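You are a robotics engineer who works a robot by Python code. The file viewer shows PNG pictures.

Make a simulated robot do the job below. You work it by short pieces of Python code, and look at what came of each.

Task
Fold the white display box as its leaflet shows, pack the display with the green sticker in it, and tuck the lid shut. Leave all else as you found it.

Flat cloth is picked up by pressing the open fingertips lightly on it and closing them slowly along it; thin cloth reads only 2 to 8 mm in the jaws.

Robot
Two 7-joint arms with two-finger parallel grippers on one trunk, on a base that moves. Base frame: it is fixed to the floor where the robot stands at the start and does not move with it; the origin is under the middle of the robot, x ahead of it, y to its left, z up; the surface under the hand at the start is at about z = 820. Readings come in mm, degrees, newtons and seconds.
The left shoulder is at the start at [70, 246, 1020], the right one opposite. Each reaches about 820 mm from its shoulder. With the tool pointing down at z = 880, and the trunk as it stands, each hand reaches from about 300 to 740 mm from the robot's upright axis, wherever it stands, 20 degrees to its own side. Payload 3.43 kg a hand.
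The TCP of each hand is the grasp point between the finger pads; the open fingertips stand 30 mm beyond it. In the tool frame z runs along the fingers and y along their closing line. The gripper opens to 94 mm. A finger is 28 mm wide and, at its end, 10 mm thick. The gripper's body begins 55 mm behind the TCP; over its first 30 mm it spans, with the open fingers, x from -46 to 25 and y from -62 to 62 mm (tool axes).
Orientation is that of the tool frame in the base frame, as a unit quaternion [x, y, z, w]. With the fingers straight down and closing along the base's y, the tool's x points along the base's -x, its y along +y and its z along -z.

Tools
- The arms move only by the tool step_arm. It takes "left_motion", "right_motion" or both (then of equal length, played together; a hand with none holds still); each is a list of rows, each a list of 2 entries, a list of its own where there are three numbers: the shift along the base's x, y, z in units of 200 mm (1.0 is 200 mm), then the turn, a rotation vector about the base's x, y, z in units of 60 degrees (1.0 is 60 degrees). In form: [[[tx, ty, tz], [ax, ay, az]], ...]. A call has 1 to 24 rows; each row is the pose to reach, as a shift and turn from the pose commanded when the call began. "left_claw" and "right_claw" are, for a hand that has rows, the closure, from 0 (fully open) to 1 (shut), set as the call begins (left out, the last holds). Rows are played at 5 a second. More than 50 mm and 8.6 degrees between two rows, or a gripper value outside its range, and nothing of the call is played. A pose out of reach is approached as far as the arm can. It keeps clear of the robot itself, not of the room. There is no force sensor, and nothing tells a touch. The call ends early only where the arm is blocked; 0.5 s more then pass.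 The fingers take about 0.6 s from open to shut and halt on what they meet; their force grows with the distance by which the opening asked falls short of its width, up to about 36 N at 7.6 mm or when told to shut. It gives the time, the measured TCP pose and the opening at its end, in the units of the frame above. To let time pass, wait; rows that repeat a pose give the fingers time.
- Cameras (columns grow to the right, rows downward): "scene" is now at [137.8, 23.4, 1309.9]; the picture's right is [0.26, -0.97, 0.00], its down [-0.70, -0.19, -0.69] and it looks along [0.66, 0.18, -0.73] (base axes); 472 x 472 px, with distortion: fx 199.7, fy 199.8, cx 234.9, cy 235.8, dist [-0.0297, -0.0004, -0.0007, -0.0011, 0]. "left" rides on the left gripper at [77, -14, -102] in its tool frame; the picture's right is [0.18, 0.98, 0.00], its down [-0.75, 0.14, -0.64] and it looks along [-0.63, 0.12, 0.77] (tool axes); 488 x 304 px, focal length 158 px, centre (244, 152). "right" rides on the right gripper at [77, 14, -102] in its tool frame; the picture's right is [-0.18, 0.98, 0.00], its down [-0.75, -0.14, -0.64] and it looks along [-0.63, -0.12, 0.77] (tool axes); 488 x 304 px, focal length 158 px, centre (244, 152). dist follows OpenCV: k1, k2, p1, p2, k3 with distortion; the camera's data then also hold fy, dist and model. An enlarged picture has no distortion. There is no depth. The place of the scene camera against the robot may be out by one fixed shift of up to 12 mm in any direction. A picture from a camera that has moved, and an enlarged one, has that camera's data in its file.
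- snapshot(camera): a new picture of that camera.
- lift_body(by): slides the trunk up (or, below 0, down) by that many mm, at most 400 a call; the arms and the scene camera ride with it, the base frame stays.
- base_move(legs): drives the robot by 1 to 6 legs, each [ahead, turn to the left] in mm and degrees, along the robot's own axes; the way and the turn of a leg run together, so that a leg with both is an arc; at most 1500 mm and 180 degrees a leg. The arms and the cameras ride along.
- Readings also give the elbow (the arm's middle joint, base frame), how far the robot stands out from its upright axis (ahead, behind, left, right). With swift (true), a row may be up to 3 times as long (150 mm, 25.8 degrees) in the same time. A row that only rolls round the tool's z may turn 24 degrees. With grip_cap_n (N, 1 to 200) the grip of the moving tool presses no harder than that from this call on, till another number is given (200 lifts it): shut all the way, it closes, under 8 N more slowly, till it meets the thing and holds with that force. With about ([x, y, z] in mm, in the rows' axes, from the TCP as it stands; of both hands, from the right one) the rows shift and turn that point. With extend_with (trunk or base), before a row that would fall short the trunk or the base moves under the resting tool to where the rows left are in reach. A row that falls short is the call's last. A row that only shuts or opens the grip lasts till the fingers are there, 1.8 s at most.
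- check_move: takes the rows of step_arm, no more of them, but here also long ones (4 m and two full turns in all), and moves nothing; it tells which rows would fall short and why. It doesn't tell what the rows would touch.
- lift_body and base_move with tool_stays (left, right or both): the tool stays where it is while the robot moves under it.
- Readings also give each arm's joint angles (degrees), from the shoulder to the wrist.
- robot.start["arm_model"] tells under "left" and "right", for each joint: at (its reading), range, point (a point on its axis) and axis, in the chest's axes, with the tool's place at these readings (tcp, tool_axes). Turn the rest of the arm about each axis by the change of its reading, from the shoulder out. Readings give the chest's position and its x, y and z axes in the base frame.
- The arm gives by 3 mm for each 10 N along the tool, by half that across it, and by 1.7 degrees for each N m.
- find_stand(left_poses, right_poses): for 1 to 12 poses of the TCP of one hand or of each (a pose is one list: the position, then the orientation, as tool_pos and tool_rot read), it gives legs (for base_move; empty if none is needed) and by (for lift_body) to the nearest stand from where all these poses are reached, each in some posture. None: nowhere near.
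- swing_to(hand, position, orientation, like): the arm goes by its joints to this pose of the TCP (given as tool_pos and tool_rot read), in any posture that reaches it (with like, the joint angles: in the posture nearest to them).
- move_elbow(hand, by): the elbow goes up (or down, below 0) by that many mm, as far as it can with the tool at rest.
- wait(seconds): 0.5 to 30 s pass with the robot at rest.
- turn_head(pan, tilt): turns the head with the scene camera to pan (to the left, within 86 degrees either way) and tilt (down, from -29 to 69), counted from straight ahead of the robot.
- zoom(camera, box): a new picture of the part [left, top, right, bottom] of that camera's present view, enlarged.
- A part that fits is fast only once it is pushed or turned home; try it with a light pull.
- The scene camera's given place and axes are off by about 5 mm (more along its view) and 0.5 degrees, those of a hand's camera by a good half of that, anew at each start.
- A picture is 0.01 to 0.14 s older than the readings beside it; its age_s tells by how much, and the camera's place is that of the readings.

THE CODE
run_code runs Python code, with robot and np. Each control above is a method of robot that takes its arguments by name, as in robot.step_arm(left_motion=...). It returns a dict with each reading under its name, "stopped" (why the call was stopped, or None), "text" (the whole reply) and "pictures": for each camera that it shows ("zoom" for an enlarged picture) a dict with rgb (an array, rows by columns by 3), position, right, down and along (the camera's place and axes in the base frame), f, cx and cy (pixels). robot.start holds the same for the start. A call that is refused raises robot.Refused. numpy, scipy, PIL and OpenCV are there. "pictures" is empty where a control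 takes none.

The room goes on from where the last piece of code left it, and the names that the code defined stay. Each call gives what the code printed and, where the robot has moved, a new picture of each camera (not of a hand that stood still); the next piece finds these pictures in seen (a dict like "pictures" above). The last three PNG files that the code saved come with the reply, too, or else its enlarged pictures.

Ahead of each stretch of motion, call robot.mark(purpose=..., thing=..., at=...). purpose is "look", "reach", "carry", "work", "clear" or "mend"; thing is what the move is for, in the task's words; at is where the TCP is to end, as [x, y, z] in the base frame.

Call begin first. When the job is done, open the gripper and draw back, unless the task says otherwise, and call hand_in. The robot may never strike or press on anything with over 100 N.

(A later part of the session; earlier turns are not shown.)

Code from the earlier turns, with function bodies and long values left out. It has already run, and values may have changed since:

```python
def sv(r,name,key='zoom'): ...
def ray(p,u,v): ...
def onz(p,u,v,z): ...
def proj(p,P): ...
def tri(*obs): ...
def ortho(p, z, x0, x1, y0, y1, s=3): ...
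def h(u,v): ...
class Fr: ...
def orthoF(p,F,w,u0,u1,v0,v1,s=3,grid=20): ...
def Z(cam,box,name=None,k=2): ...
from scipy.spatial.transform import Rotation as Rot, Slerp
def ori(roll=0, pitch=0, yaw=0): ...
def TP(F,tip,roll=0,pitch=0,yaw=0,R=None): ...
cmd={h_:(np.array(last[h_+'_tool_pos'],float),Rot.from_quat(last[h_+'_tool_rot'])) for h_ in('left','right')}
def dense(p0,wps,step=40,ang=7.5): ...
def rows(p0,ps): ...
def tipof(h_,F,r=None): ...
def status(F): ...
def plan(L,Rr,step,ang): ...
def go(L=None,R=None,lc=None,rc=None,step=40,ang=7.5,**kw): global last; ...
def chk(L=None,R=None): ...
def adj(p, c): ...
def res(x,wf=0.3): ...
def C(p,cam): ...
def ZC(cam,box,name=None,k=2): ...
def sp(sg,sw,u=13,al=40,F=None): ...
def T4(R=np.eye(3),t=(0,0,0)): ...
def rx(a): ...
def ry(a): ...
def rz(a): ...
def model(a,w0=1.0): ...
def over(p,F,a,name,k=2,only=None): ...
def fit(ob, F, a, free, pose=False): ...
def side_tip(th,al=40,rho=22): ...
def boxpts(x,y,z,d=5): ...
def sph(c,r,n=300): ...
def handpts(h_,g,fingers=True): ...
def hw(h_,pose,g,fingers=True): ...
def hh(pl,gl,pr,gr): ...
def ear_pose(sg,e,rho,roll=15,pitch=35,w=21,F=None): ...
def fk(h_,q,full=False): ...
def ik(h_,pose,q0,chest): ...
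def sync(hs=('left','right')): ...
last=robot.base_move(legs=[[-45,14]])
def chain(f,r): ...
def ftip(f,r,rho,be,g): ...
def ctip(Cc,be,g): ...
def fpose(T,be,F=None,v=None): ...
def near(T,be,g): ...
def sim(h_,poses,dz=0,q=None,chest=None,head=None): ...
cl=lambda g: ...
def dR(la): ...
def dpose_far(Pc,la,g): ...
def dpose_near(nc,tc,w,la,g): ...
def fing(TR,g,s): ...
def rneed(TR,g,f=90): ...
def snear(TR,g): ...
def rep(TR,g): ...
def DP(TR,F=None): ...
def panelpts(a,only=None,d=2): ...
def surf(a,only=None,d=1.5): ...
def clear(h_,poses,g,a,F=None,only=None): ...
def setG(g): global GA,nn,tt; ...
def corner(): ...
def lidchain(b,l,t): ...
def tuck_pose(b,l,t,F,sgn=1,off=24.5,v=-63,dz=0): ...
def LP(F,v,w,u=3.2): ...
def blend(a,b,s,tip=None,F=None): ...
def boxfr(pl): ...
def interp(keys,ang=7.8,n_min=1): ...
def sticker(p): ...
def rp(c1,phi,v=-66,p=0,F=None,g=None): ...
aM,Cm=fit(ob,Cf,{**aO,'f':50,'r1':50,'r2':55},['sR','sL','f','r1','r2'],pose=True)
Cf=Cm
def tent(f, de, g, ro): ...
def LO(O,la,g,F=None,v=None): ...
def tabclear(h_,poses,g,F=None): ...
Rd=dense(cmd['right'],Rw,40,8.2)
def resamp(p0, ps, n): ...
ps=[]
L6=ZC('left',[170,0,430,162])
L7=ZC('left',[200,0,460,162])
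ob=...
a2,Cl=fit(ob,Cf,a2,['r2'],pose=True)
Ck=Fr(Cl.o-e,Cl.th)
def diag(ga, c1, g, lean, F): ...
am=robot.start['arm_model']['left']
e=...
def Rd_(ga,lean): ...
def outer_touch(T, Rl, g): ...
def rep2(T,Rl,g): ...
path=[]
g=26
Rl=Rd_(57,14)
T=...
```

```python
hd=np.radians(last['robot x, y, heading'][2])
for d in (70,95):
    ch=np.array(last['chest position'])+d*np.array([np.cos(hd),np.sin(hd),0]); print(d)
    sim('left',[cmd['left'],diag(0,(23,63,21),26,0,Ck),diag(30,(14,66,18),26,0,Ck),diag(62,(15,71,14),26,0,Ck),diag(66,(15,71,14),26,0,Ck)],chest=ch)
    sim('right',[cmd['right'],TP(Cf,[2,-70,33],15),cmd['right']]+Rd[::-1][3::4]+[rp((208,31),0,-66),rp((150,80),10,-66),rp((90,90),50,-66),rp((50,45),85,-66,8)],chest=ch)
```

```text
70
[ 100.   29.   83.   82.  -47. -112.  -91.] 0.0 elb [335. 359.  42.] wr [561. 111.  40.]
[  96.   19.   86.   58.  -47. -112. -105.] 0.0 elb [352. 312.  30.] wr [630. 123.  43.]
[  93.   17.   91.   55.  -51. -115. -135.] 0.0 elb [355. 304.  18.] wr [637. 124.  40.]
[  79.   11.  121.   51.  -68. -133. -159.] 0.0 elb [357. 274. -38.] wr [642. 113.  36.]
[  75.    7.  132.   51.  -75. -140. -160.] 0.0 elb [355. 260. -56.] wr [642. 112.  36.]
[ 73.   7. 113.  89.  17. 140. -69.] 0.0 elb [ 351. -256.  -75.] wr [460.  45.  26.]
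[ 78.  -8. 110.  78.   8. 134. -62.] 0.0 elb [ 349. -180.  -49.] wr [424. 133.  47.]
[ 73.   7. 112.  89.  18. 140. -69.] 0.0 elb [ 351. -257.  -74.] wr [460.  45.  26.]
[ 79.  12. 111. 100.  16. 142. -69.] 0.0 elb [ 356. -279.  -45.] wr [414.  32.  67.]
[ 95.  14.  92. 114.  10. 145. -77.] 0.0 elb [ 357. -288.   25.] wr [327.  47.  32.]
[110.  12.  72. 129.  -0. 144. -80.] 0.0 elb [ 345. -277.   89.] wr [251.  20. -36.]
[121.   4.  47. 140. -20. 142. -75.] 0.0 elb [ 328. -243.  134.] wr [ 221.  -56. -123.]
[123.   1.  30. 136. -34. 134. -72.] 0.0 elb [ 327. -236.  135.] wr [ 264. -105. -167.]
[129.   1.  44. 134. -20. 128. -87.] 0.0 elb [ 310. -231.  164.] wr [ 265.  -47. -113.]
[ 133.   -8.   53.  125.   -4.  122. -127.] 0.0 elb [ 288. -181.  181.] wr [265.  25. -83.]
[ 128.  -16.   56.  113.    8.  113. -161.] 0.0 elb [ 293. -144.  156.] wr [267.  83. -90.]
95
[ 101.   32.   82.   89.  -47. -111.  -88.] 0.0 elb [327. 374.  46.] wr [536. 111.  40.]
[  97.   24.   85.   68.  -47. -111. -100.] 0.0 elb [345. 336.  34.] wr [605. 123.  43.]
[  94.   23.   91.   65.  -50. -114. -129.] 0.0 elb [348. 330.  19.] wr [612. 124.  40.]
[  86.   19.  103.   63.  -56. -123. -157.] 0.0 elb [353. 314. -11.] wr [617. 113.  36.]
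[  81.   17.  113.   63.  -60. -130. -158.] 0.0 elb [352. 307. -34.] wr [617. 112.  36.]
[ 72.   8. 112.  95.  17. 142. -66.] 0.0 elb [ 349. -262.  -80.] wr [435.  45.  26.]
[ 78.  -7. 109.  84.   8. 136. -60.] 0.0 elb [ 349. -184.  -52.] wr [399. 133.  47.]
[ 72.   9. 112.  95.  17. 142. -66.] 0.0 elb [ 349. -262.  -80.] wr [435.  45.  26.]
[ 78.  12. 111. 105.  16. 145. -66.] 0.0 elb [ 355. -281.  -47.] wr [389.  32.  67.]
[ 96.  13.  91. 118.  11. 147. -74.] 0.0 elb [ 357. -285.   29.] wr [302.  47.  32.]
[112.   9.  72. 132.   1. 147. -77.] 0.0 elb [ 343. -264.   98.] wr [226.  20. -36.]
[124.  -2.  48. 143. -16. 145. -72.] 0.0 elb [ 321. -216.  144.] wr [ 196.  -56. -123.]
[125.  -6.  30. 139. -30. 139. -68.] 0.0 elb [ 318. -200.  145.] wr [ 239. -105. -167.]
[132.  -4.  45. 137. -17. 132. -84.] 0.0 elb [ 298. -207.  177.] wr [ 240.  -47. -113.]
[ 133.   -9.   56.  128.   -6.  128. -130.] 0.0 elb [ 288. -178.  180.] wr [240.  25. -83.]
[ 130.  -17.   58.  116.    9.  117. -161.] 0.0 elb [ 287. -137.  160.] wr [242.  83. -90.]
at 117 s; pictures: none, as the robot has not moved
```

```python
robot.mark(purpose='mend',thing='far corner of the box',at=cmd['left'][0].tolist())
last=robot.base_move(legs=[[65,0]],tool_stays='both')
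print(last['text'][:300]); status(Cf); print(last['robot x, y, heading'])
L7=ZC('left',[200,0,460,162]); over(L7,Cl,a2,'a')
S6=ZC('scene',[190,190,330,330]); over(S6,Cl,a2,'b')
R5=ZC('right',[120,0,380,162]);over(R5,Cl,a2,'c')
```

```text
time_s: 119.1
left_tool_pos: [535.7, 263.9, 870.0]
left_tool_rot: [0.993, 0.117, -0.004, -0.031]
left_gripper_width: 26.2
left_joint angles: [99.4, 28.0, 83.3, 80.8, -47.0, -112.1, -91.6]
left_elbow: [258.1, 437.1, 1058.1]
right_tool_pos: [456.0, 162.6, 857.9]
right_tool_rot: [0.62, 0.785, 0.002, -0
left tip [ 9.8  7.5 19.1] err [-1.  -2.5  0.3] [-0.   0.3 -0.2] w 26.2 q [99.4, 28.0, 83.3, 80.8, -47.0, -112.1, -91.6]
right tip [ 91.2 -93.8   6.9] err [ 1.3 -2.6  2.4] [ 0.1  0.2 -0.2] w 0.7 q [73.6, 7.8, 112.3, 89.0, 18.7, 139.6, -68.1]
t 119.1 chest [16.5, 10.3, 1019.5] stopped None
[19.6, 10.8, 14.2]
at 119 s; pictures: scene, a.png, b.png, c.png
```

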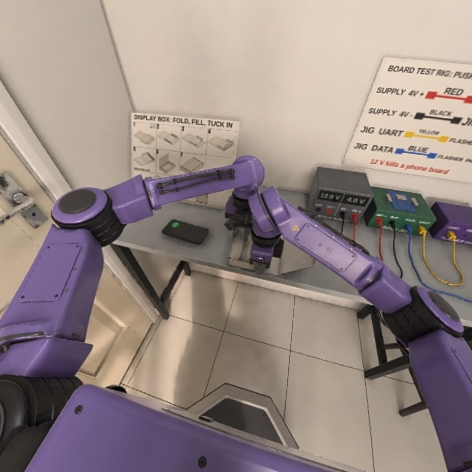

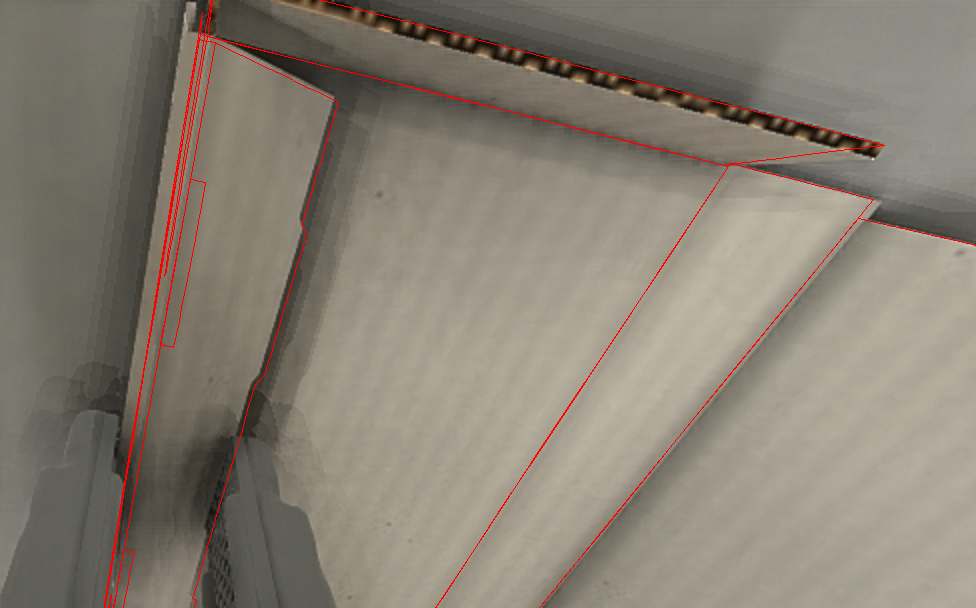

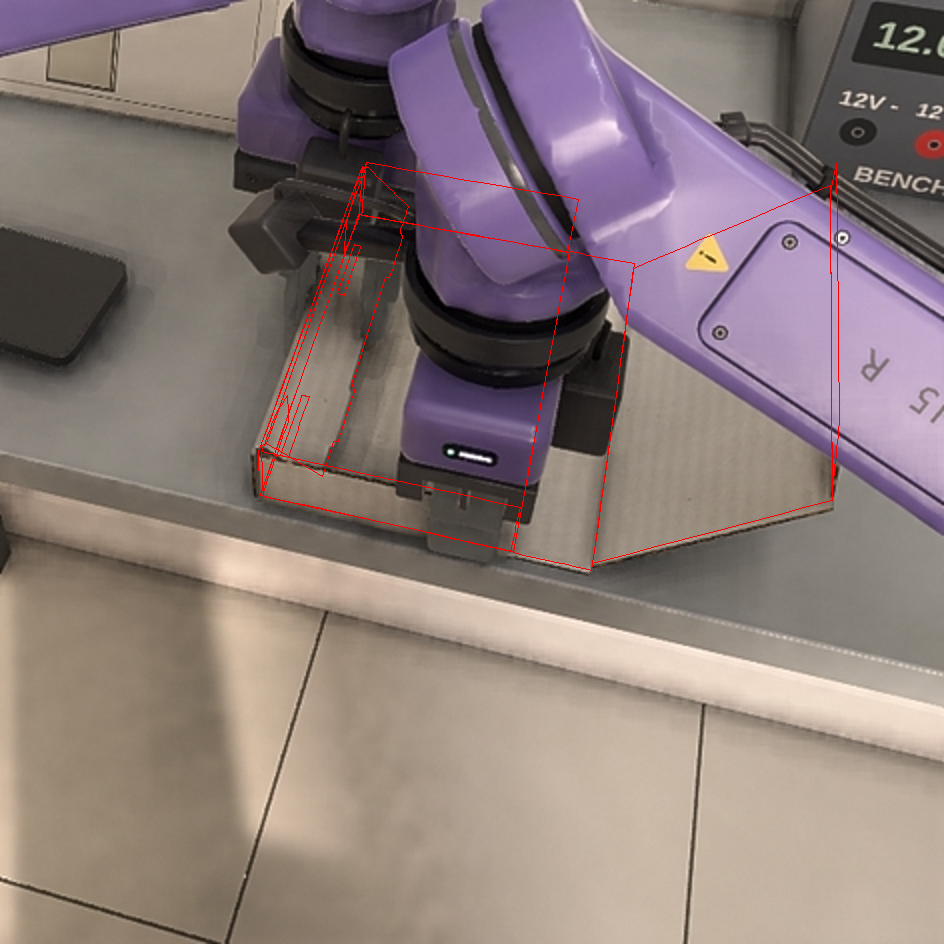

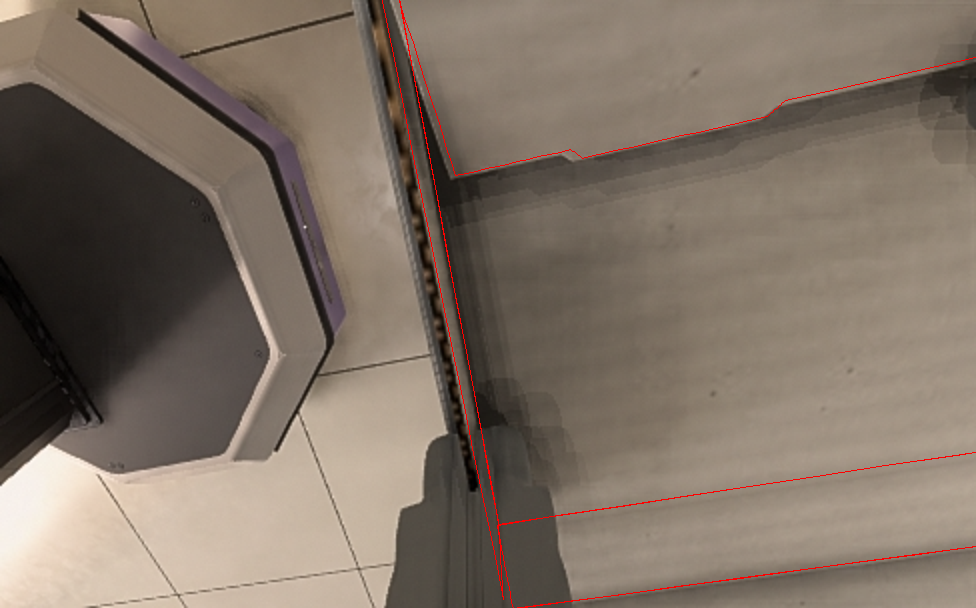

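```python
Ck=Fr(Cf.w([0.8,3.5,0]),Cf.th)
path=[]
for ga,v2,w1 in ((0,45,20),(0,68,20),(2,87,19.5),(9,91,19.5),(17,92,19),(25,92,18.5),(33,92,18),(41,92,17),(48,91.5,16),(55,89.8,15),(62,87,14)):
    Rl=Rd_(ga,0); T=np.array([20,v2,w1])-13*Rl[:,0]-g/2*Rl[:,1]
    T[0]+=outer_touch(T,Rl,g); print(ga,end=' '); rep2(T,Rl,g); path.append((T,Rl))
for ga,u1,v1,w1 in ((64,13,72,12.5),(64,15.5,71,11)):
    Rl=Rd_(ga,0);T=np.array([u1,v1,w1])+13*Rl[:,0]-g/2*Rl[:,1]; rep2(T,Rl,g)
ps=[DP(p,Ck) for p in path]
print([hh(p,26,cmd['right'],1) for p in ps]); chk(L=ps+[DP((T,Rl),Ck)])
```

```text
0 T [12.2 32.  20. ] c1 [25.2 19.  20. ] c2 [25.2 45.  20. ] o1 [-0.8 19.  20. ] r (np.float64(126.0), np.float64(27.0)) s,f (None, np.float64(90.0))
0 T [12.2 55.  20. ] c1 [25.2 42.  20. ] c2 [25.2 68.  20. ] o1 [-0.8 42.  20. ] r (np.float64(126.0), np.float64(27.0)) s,f (None, np.float64(90.0))
2 T [11.8 74.5 19.5] c1 [24.3 61.  19.5] c2 [25.2 87.  19.5] o1 [-1.7 61.9 19.5] r (np.float64(129.0), np.float64(26.0)) s,f (None, np.float64(90.0))
9 T [10.2 80.2 19.5] c1 [21.  65.3 19.5] c2 [25.  91.  19.5] o1 [-4.7 69.4 19.5] r (np.float64(134.0), np.float64(23.0)) s,f (None, np.float64(90.0))
17 T [ 9.5 83.4 19. ] c1 [18.2 67.1 19. ] c2 [25.8 92.  19. ] o1 [-6.7 74.7 19. ] r (np.float64(139.0), np.float64(22.0)) s,f (None, np.float64(90.0))
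25 T [ 9.7 85.7 18.5] c1 [16.  68.4 18.5] c2 [27.  92.  18.5] o1 [-7.6 79.4 18.5] r (np.float64(145.0), np.float64(20.0)) s,f (np.float64(81.0), np.float64(90.0))
33 T [10.7 88.2 18. ] c1 [14.5 70.2 18. ] c2 [28.7 92.  18. ] o1 [-7.3 84.4 18. ] r (np.float64(149.0), np.float64(20.0)) s,f (np.float64(83.0), np.float64(90.0))
41 T [13.4 90.7 17. ] c1 [14.7 72.4 17. ] c2 [31.8 92.  17. ] o1 [-4.9 89.4 17. ] r (np.float64(150.0), np.float64(21.0)) s,f (np.float64(85.0), np.float64(90.0))
48 T [16.6 92.5 16. ] c1 [15.6 74.1 16. ] c2 [34.9 91.5 16. ] o1 [-1.8 93.4 16. ] r (np.float64(149.0), np.float64(22.0)) s,f (np.float64(86.0), np.float64(90.0))
Traceback (most recent call last):
  File "code88", line 5, in <module>
    T[0]+=outer_touch(T,Rl,g); print(ga,end=' '); rep2(T,Rl,g); path.append((T,Rl))
    ^^^^^^^^^^^^^^^^^^^^^^^^^
TypeError: unsupported operand type(s) for +: 'float' and 'NoneType'
at 119 s; pictures: none, as the robot has not moved
```

```python
path=path[:8]
for ga,u1,v1,w1 in ((48,-3.4,91.8,16),(53,-1.5,94,14.5),(58,1.5,94.7,12.5),(62,3.8,94.4,11)):
    Rl=Rd_(ga,0);T=np.array([u1,v1,w1])+13*Rl[:,0]+g/2*Rl[:,1]; rep2(T,Rl,g); path.append((T,Rl))
ps=[DP(p,Ck) for p in path]
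print([hh(p,26,cmd['right'],1) for p in ps]); chk(L=ps)
robot.mark(purpose='mend',thing='far side wall of the box',at=ps[-1][0].tolist())
go(L=ps,ang=8.5)
status(Ck)
a3=dict(a2,f=89,r1=78,r2=78,sL=90)
L7=ZC('left',[170,40,330,140]); over(L7,Cl,a3,'a')
S6=ZC('scene',[212,240,252,280],'b')
R5=ZC('right',[120,0,488,200]);over(R5,Cl,a3,'c')
```

```text
T [15.  90.8 16. ] c1 [14.  72.5 16. ] c2 [33.3 89.9 16. ] o1 [-3.4 91.8 16. ] r (np.float64(153.0), np.float64(21.0)) s,f (np.float64(86.0), np.float64(90.0))
T [16.7 91.4 14.5] c1 [14.1 73.2 14.5] c2 [34.9 88.9 14.5] o1 [-1.5 94.  14.5] r (np.float64(154.0), np.float64(22.0)) s,f (np.float64(86.0), np.float64(90.0))
T [19.4 90.6 12.5] c1 [15.3 72.7 12.5] c2 [37.3 86.4 12.5] o1 [ 1.5 94.7 12.5] r (np.float64(154.0), np.float64(25.0)) s,f (np.float64(89.0), None)
T [21.4 89.  11. ] c1 [16.  71.4 11. ] c2 [39.  83.6 11. ] o1 [ 3.8 94.4 11. ] r (np.float64(154.0), np.float64(26.0)) s,f (np.float64(90.0), np.float64(114.0))
[np.float64(39.0), np.float64(58.0), np.float64(75.0), np.float64(81.0), np.float64(86.0), np.float64(84.0), np.float64(83.0), np.float64(83.0), np.float64(83.0), np.float64(84.0), np.float64(83.0), np.float64(83.0)]
every row is in reach
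left tip [19.  88.  11.7] err [-2.4 -1.1  0.7] [ 0.2  0.  -0.3] w 26.0 q [91.2, 12.8, 94.9, 48.4, -53.8, -116.3, -168.1]
right tip [ 90.3 -97.7   6.9] err [ 1.2 -3.   2.4] [ 0.   0.2 -0.2] w 0.7 q [73.9, 7.8, 112.3, 89.1, 18.9, 139.9, -68.1]
t 122.0 chest [18.6, 9.9, 1017.0] stopped None
at 122 s; pictures: scene, left, a.png, b.png, c.png
```

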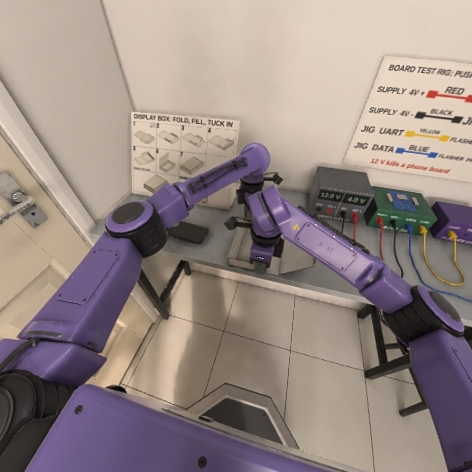

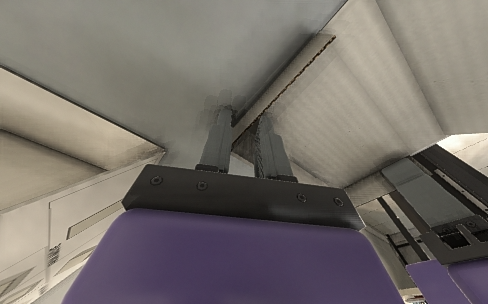

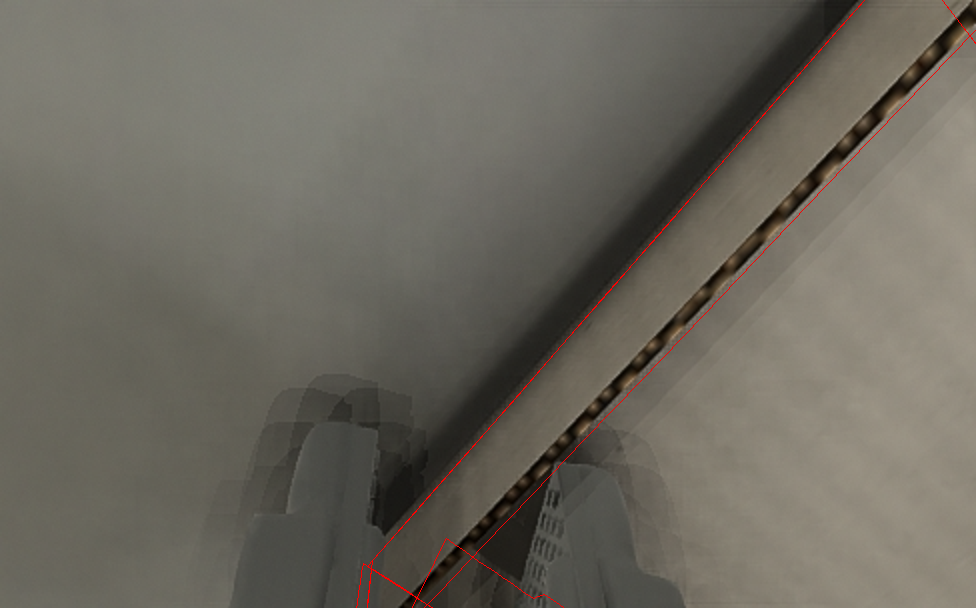

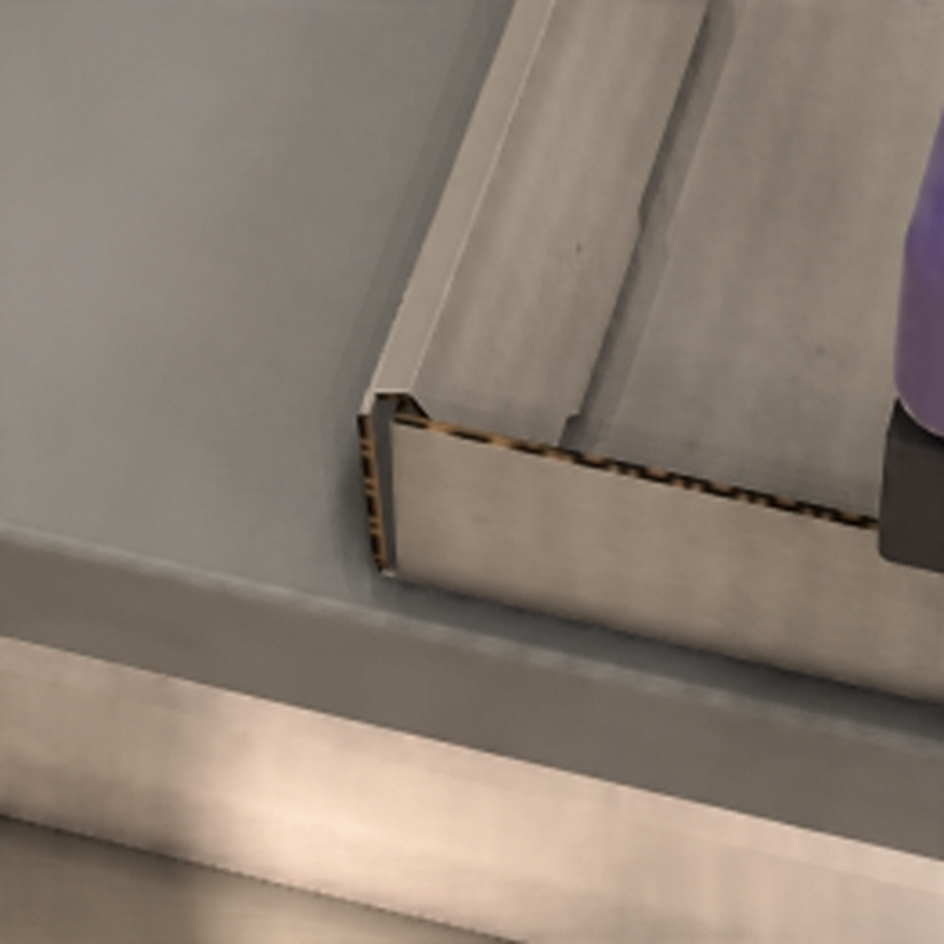

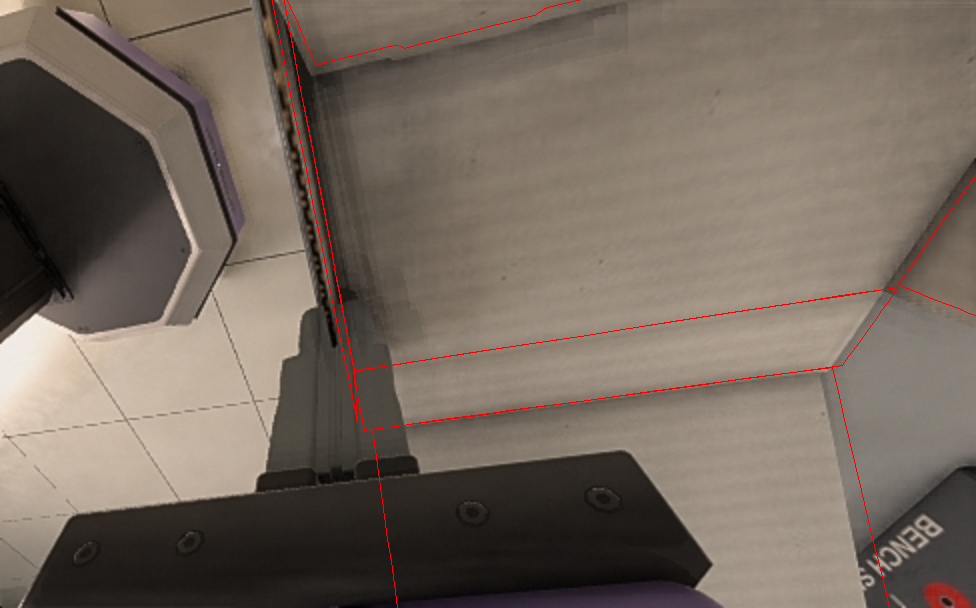

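```python
Ck=Fr(Ck.w([1.2,-2.4,0]),Ck.th)
Rl=Rd_(62,0);T=np.array([3.8,94.3,10])+13*Rl[:,0]+g/2*Rl[:,1]
go(L=[DP((T,Rl),Ck)])
status(Ck)
L7=ZC('left',[200,30,360,130]); over(L7,Cl,a3,'a')
S6=ZC('scene',[212,240,252,280],'b')
L8=ZC('left',[220,100,280,160],'c')
```

```text
left tip [19.6 87.4 10. ] err [-1.8 -1.6  0. ] [ 0.2  0.1 -0.3] w 25.9 q [91.2, 13.4, 94.7, 49.8, -53.8, -116.0, -167.4]
right tip [ 89.1 -95.4   6.9] err [ 1.2 -3.1  2.4] [0.  0.2 0. ] w 0.7 q [73.9, 7.8, 112.3, 89.1, 18.9, 139.9, -68.3]
t 122.6 chest [18.6, 9.9, 1017.0] stopped None
at 123 s; pictures: scene, a.png, b.png, c.png
```

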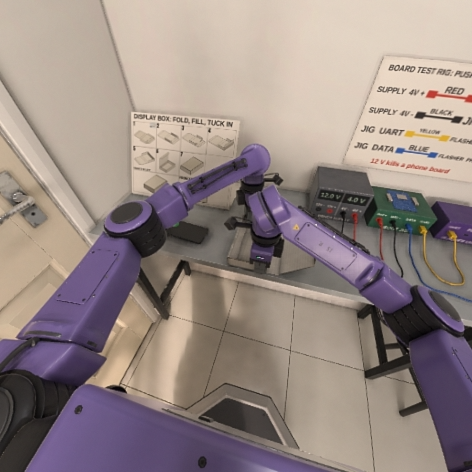

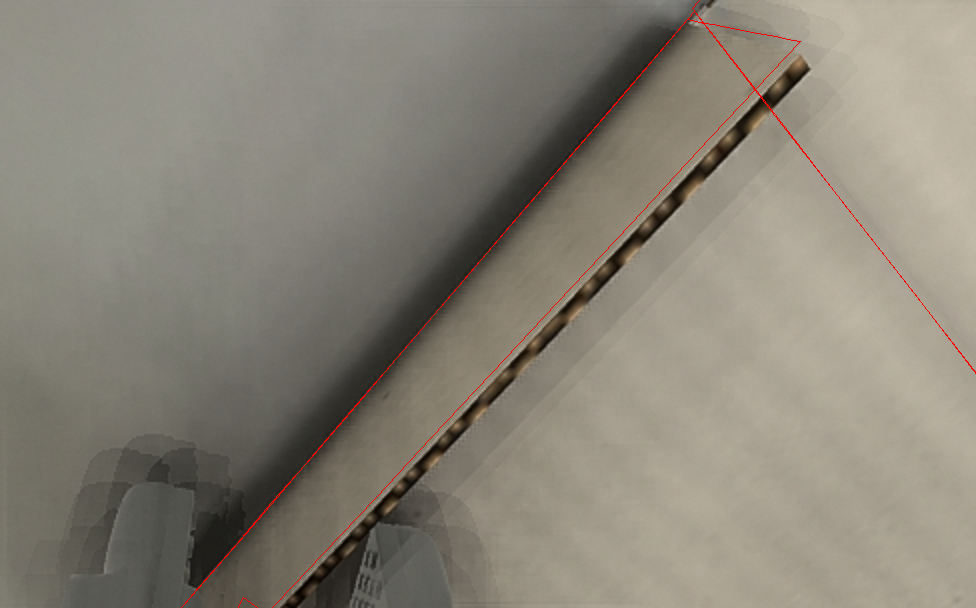

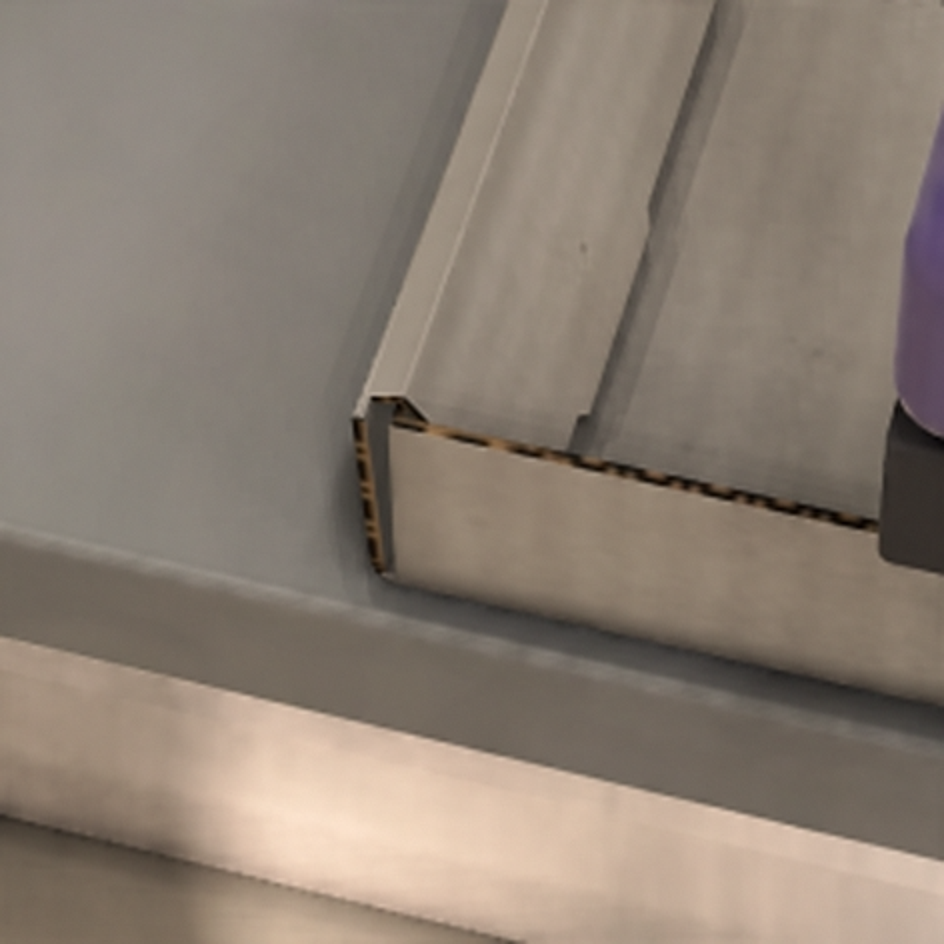

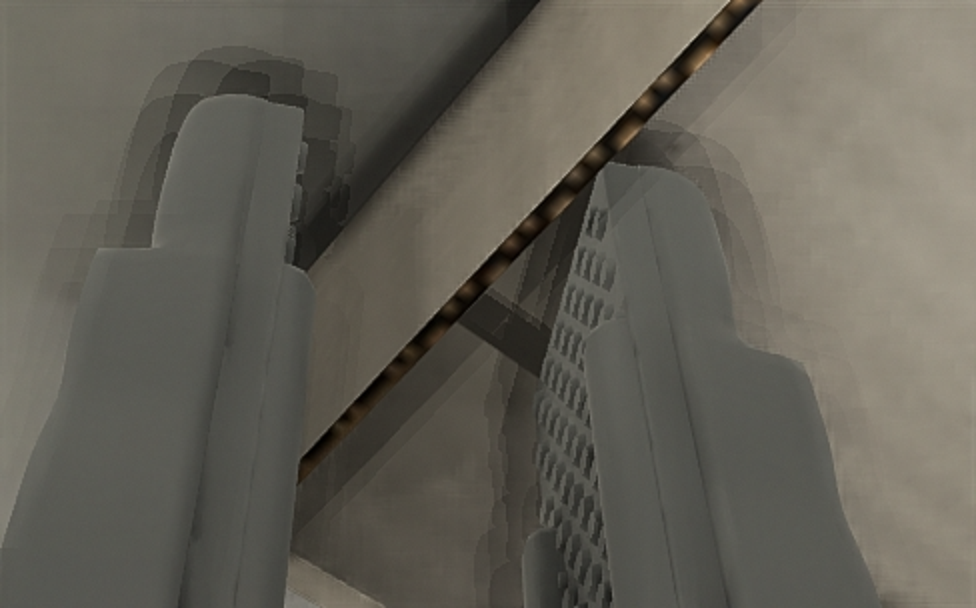

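```python
Ck=Fr(Ck.w([0.3,0.6,0]),Ck.th)
ps=[]
for ga,u1,v1,w1 in ((61,2.6,96,10),(56,-2,95.6,10),(50,-4,91.8,10),(44,-5,90.1,10)):
    Rl=Rd_(ga,0);T=np.array([u1,v1,w1])+13*Rl[:,0]+13*Rl[:,1]; ps.append(DP((T,Rl),Ck))
K=np.array([-0.75,94.5,0]); ps2=[]
for ga,c1 in ((37,(13.9,69,9.6)),(30,(14.1,67,9.2)),(23,(14.3,65.5,8.8)),(16,(14.5,64,8.4)),(8,(14.5,62.5,8)),(0,(14.5,60,8))):
    Rl=Rd_(ga,0);c1=np.array(c1);n_,t_=Rl[:,1],Rl[:,0];gg=min(n_@(c1-K),(c1[0]+26*t_[0]+0.75)/n_[0])
    T=c1+13*t_-gg/2*n_; ps2.append(DP((T,Rl),Ck)); print(ga,round(gg,1),T.round(1))
robot.mark(purpose='mend',thing='inner front wall of the box',at=ps2[-1][0].tolist())
go(L=ps,ang=8.5)
go(L=ps2,lc=1,grip_cap_n=11,ang=8.5)
status(Ck)
a3=dict(a2,f=90,r1=80,r2=80,sL=89)
L7=ZC('left',[200,60,360,160]); over(L7,Cl,a3,'a')
S6=ZC('scene',[212,240,252,280],'b')
L8=ZC('left',[150,0,480,205]); over(L8,Cl,a3,'c')
```

```text
37 27.0 [10.9 87.5  9.6]
30 26.6 [ 9.1 84.9  9.2]
23 25.2 [ 7.8 82.4  8.8]
16 23.1 [ 7.  79.7  8.4]
8 19.1 [ 6.9 76.7  8. ]
0 15.2 [ 6.9 73.   8. ]
left tip [-2.3 79.1 11. ] err [-8.3  5.7  3. ] [ 0.8  1.6 -1.7] w 43.5 q [95.1, 18.9, 86.1, 57.3, -50.4, -111.0, -107.5]
right tip [  91.1 -106.     7.6] err [  3.  -11.9   3.1] [-2.  -0.7  1.7] w 3.1 q [73.9, 8.1, 111.5, 89.4, 20.3, 140.8, -69.9]
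t 125.9 chest [17.3, 10.5, 1020.2] stopped None
at 127 s; pictures: scene, right, left, a.png, b.png, c.png
```

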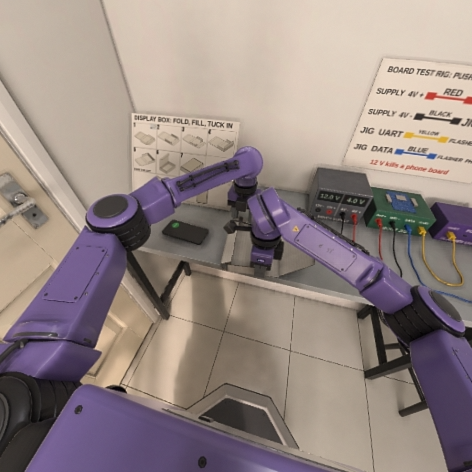

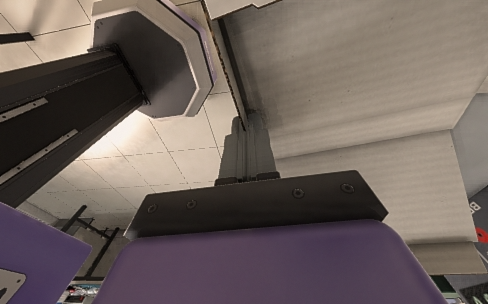

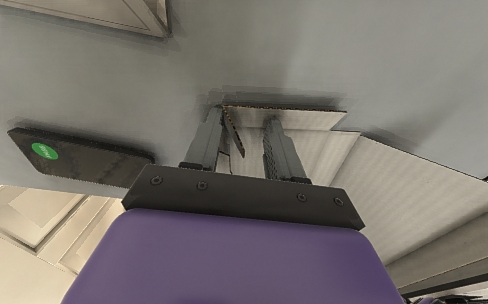

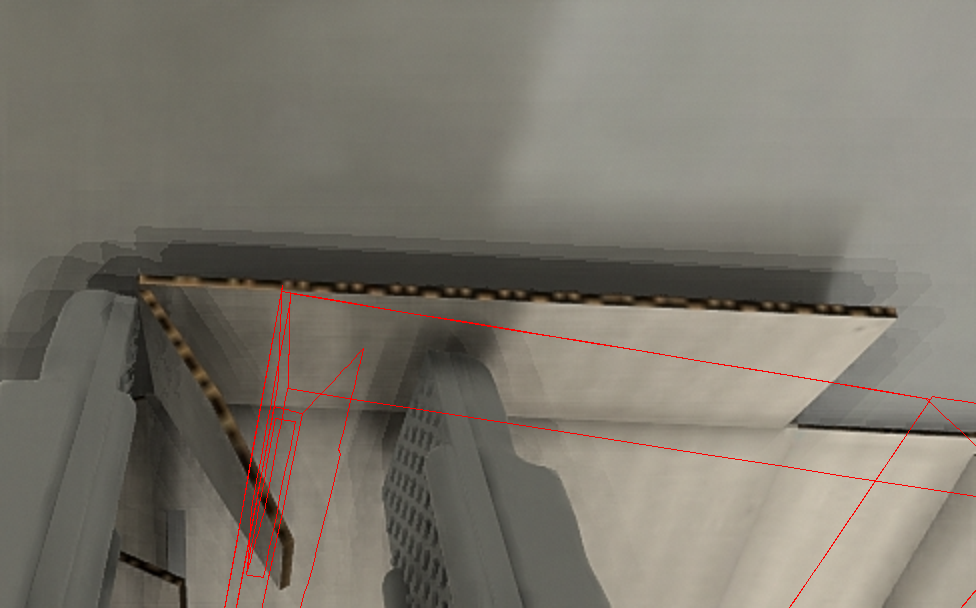

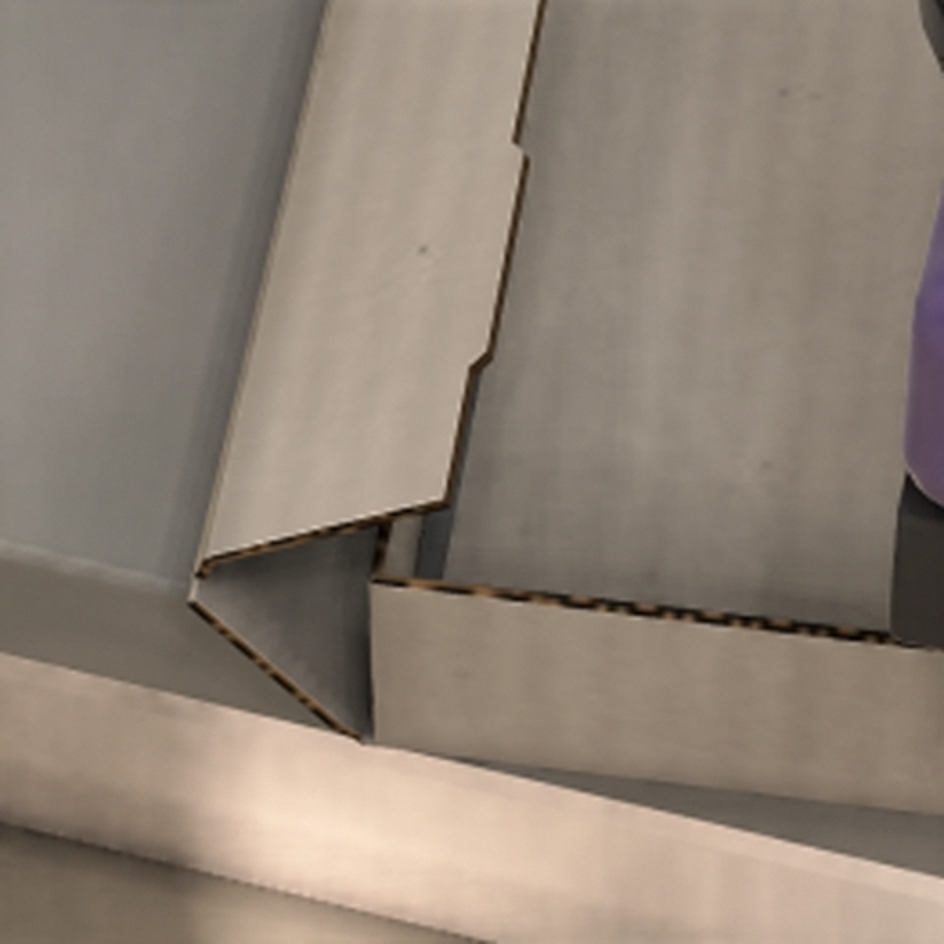

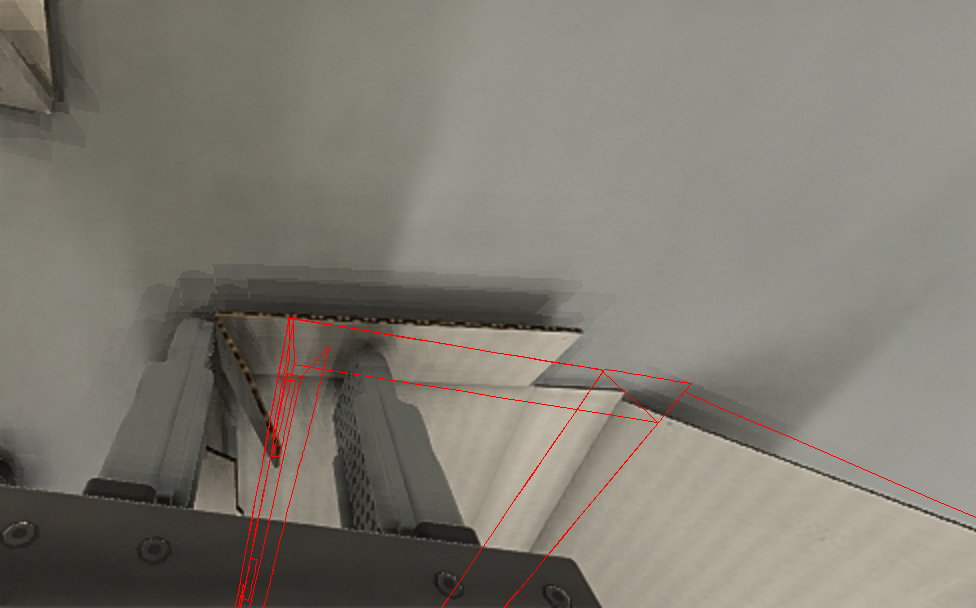

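```python
print(last['text'][:200])
S7=ZC('scene',[195,195,315,315],'a')
L9=ZC('left',[180,95,320,182],'b')
R9=ZC('right',[120,0,488,200],'c')
```

```text
time_s: 125.9
left_tool_pos: [604.0, 291.6, 862.0]
left_tool_rot: [0.994, 0.104, 0.005, -0.015]
left_gripper_width: 43.5
left_joint angles: [95.1, 18.9, 86.1, 57.3, -50.4, -111.0, -107.5]
left_elbow:
at 130 s; pictures: a.png, b.png, c.png
```

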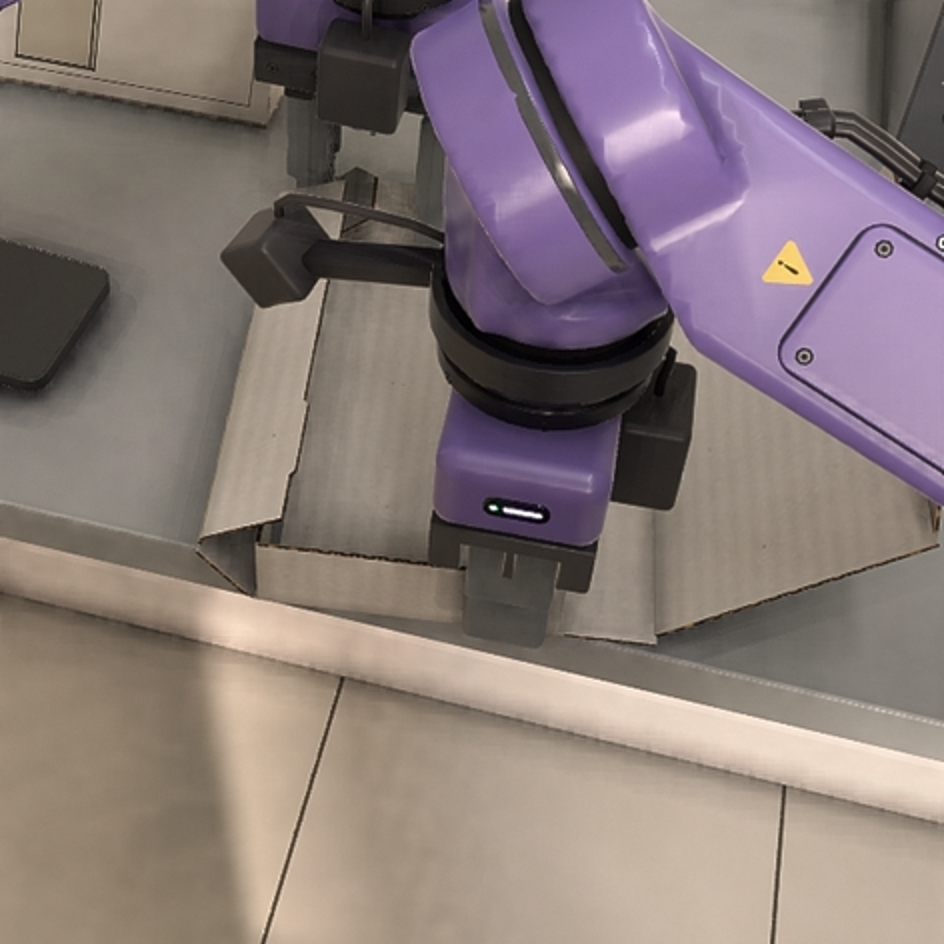

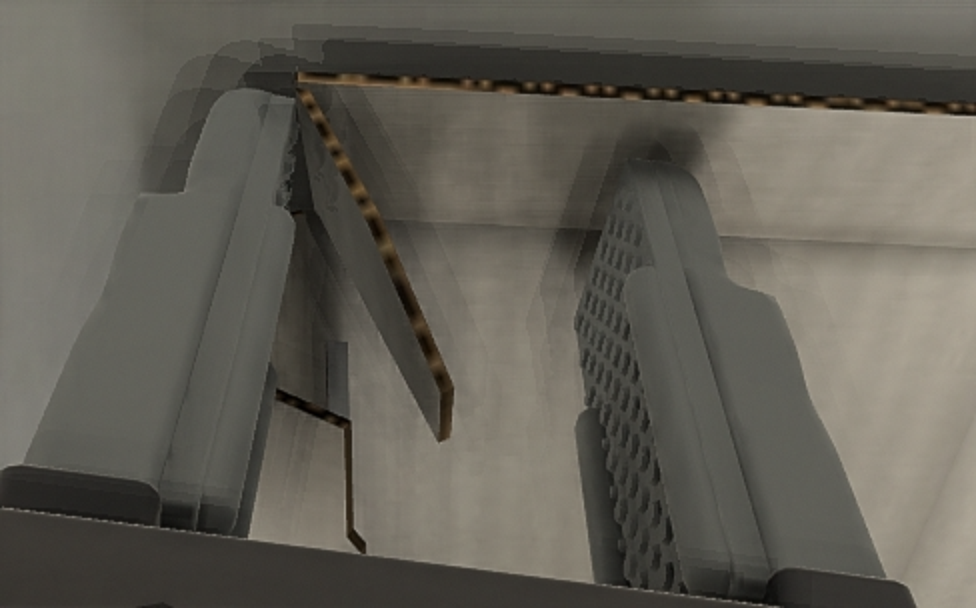

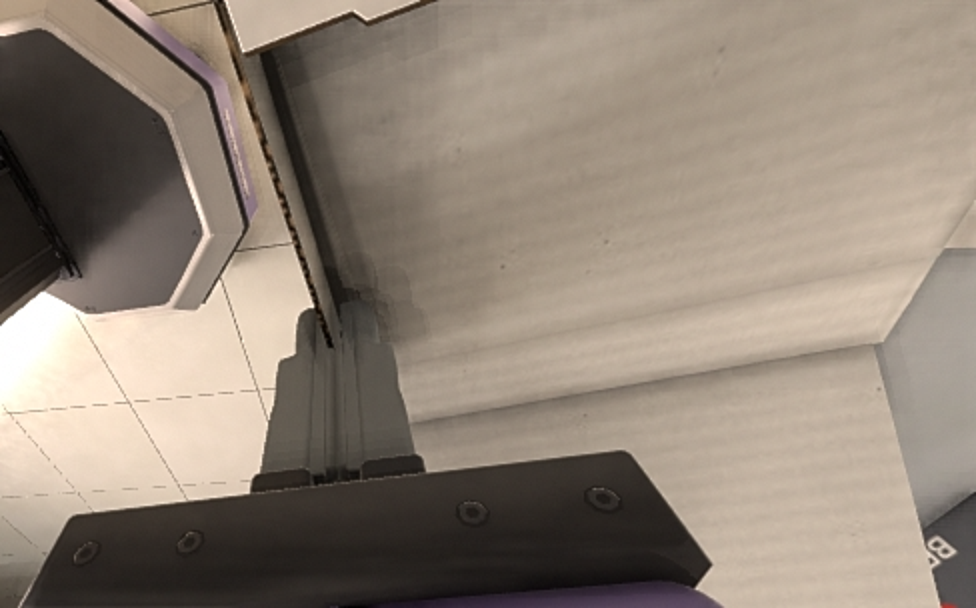

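```python
ob=[(L9,'sideL',1,(298,76)),(L9,'earL',2,(450,390)),(L9,'earL',1,(446,438)),(L9,'inner',10,(348,425)),(L9,'inner',9,(352,537)),(L9,'slotL',2,(346,342)),
(L8,'sideL',2,(582,330)),(L8,'sideL',3,(533,385)),(L8,'back',2,(625,392)),(S7,'front',1,(197,550)),(S7,'front',0,(252,596)),(S7,'sideR',1,(258,545)),(S7,'back',1,(655,642)),(S7,'inner',1,(281,520)),(S7,'inner',0,(203,541))]
a4,C4=fit(ob,Cf,dict(aM,sL=40,f=45,sR=88),['sL','eL','f','r1','r2','sR'],pose=True)
over(L9,C4,a4,'a'); over(S7,C4,a4,'b')
print({k:v.round(0).tolist() for k,v in model(a4).items() if k in('earL','inner','front')})
pm=(np.array(last['left_tool_pos']),Rot.from_quat(last['left_tool_rot'])); Rm=C4.R.T@pm[1].as_matrix(); T=tipof('left',C4)
for s_ in(-1,1): print([(T+s_*43.5/2*Rm[:,1]+x*Rm[:,0]).round(1) for x in(-14,14)])
```

```text
{'sL': 28.4, 'eL': 119.5, 'f': 51.8, 'r1': 82.2, 'r2': 19.4, 'sR': 89.8, 'du': -8.1, 'dv': -22.7, 'dth': 7.2} res mm [0.2, 0.4, -0.3, -0.9, -0.2, -0.3, 0.1, -0.0, -0.1, -0.5, 1.7, -0.1, 0.8, 0.4, -1.9, 0.6, -0.8, -1.1, -0.6, 0.0, 0.9, 0.6, -0.6, -0.1, 0.6, 0.7, 0.1, -0.7, 0.4, -0.6]
{'earL': [[2.0, 96.0, 2.0], [22.0, 79.0, 34.0], [22.0, 95.0, 42.0], [12.0, 112.0, 32.0], [2.0, 121.0, 16.0]], 'front': [[0.0, -94.0, 1.0], [-20.0, -94.0, 27.0], [-20.0, 94.0, 27.0], [0.0, 94.0, 1.0]], 'inner': [[-18.0, -92.0, 30.0], [10.0, -88.0, 43.0], [10.0, -69.0, 43.0], [12.0, -67.0, 44.0], [12.0, -37.0, 44.0], [10.0, -35.0, 43.0], [10.0, 35.0, 43.0], [12.0, 37.0, 44.0], [12.0, 67.0, 44.0], [10.0, 69.0, 43.0], [10.0, 88.0, 43.0], [-18.0, 92.0, 30.0]]}
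[array([-2.6, 91.2, 11.5]), array([  1.7, 118.8,  11.8])]
[array([40.3, 84.4, 10.2]), array([ 44.7, 112.1,  10.6])]
at 130 s; pictures: a.png, b.png
```

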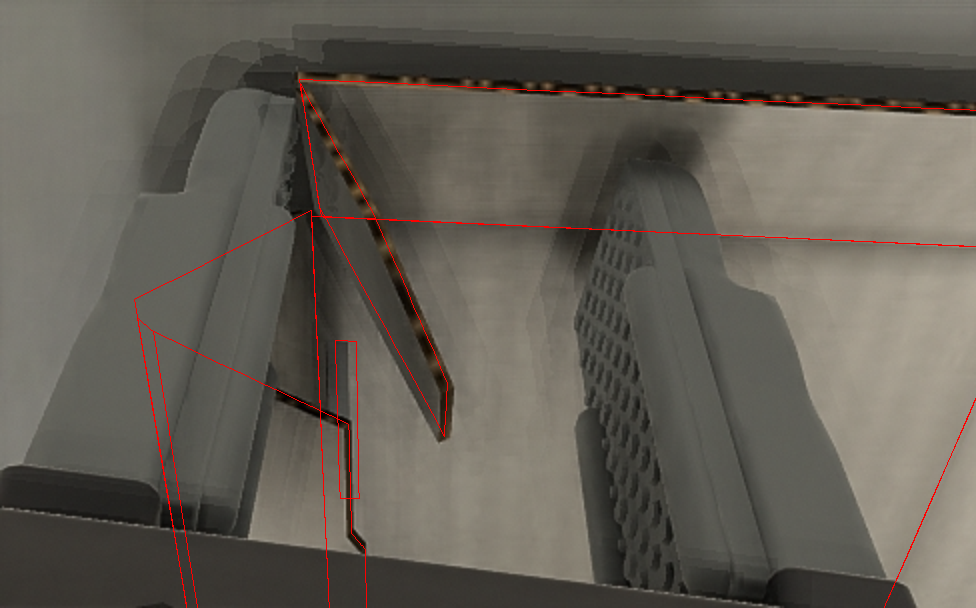

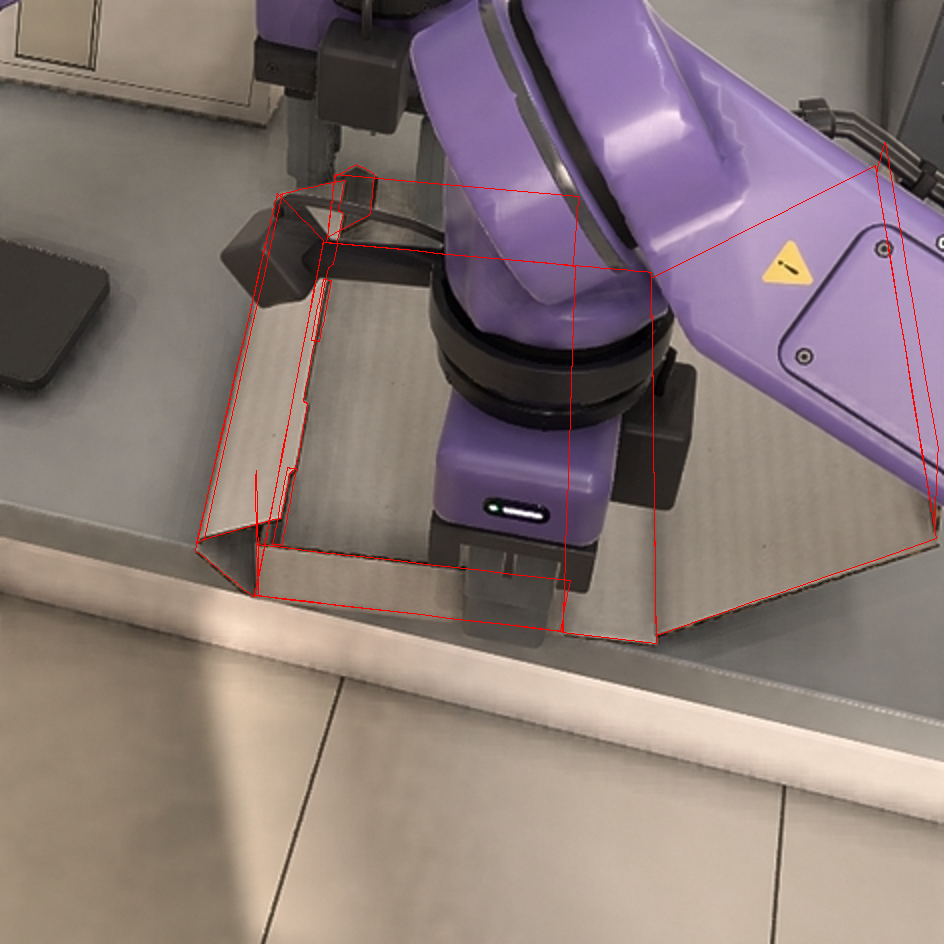

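```python
Rl=Rd_(0,0)
ps=[DP((np.array(t,float),Rl),Ck) for t in ((4,84,12),(3,95,18),(3,104,30),(3,108,42),(3,108,54))]
robot.mark(purpose='mend',thing='far corner of the box',at=ps[-1][0].tolist())
go(L=ps,lc=cl(48),grip_cap_n=200)
status(Ck)
L9=ZC('left',[170,70,370,195],'a')
S7=ZC('scene',[195,195,315,315],'b')
R9=ZC('right',[120,0,488,200]); over(R9,Cl,dict(aM,sR=90),'c')
```

```text
left tip [  2.5 106.4  52.5] err [-0.3 -1.6 -1.5] [ 0.   0.3 -0.3] w 47.8 q [98.2, 8.8, 86.6, 37.5, -44.4, -117.0, -112.7]
right tip [ 87.5 -94.9   7.9] err [-0.2 -2.   3.4] [ 0.3  0.1 -0.2] w 0.8 q [73.4, 7.9, 112.2, 89.1, 18.6, 139.4, -68.1]
t 131.5 chest [17.6, 10.9, 1020.2] stopped None
at 132 s; pictures: scene, right, left, a.png, b.png, c.png
```

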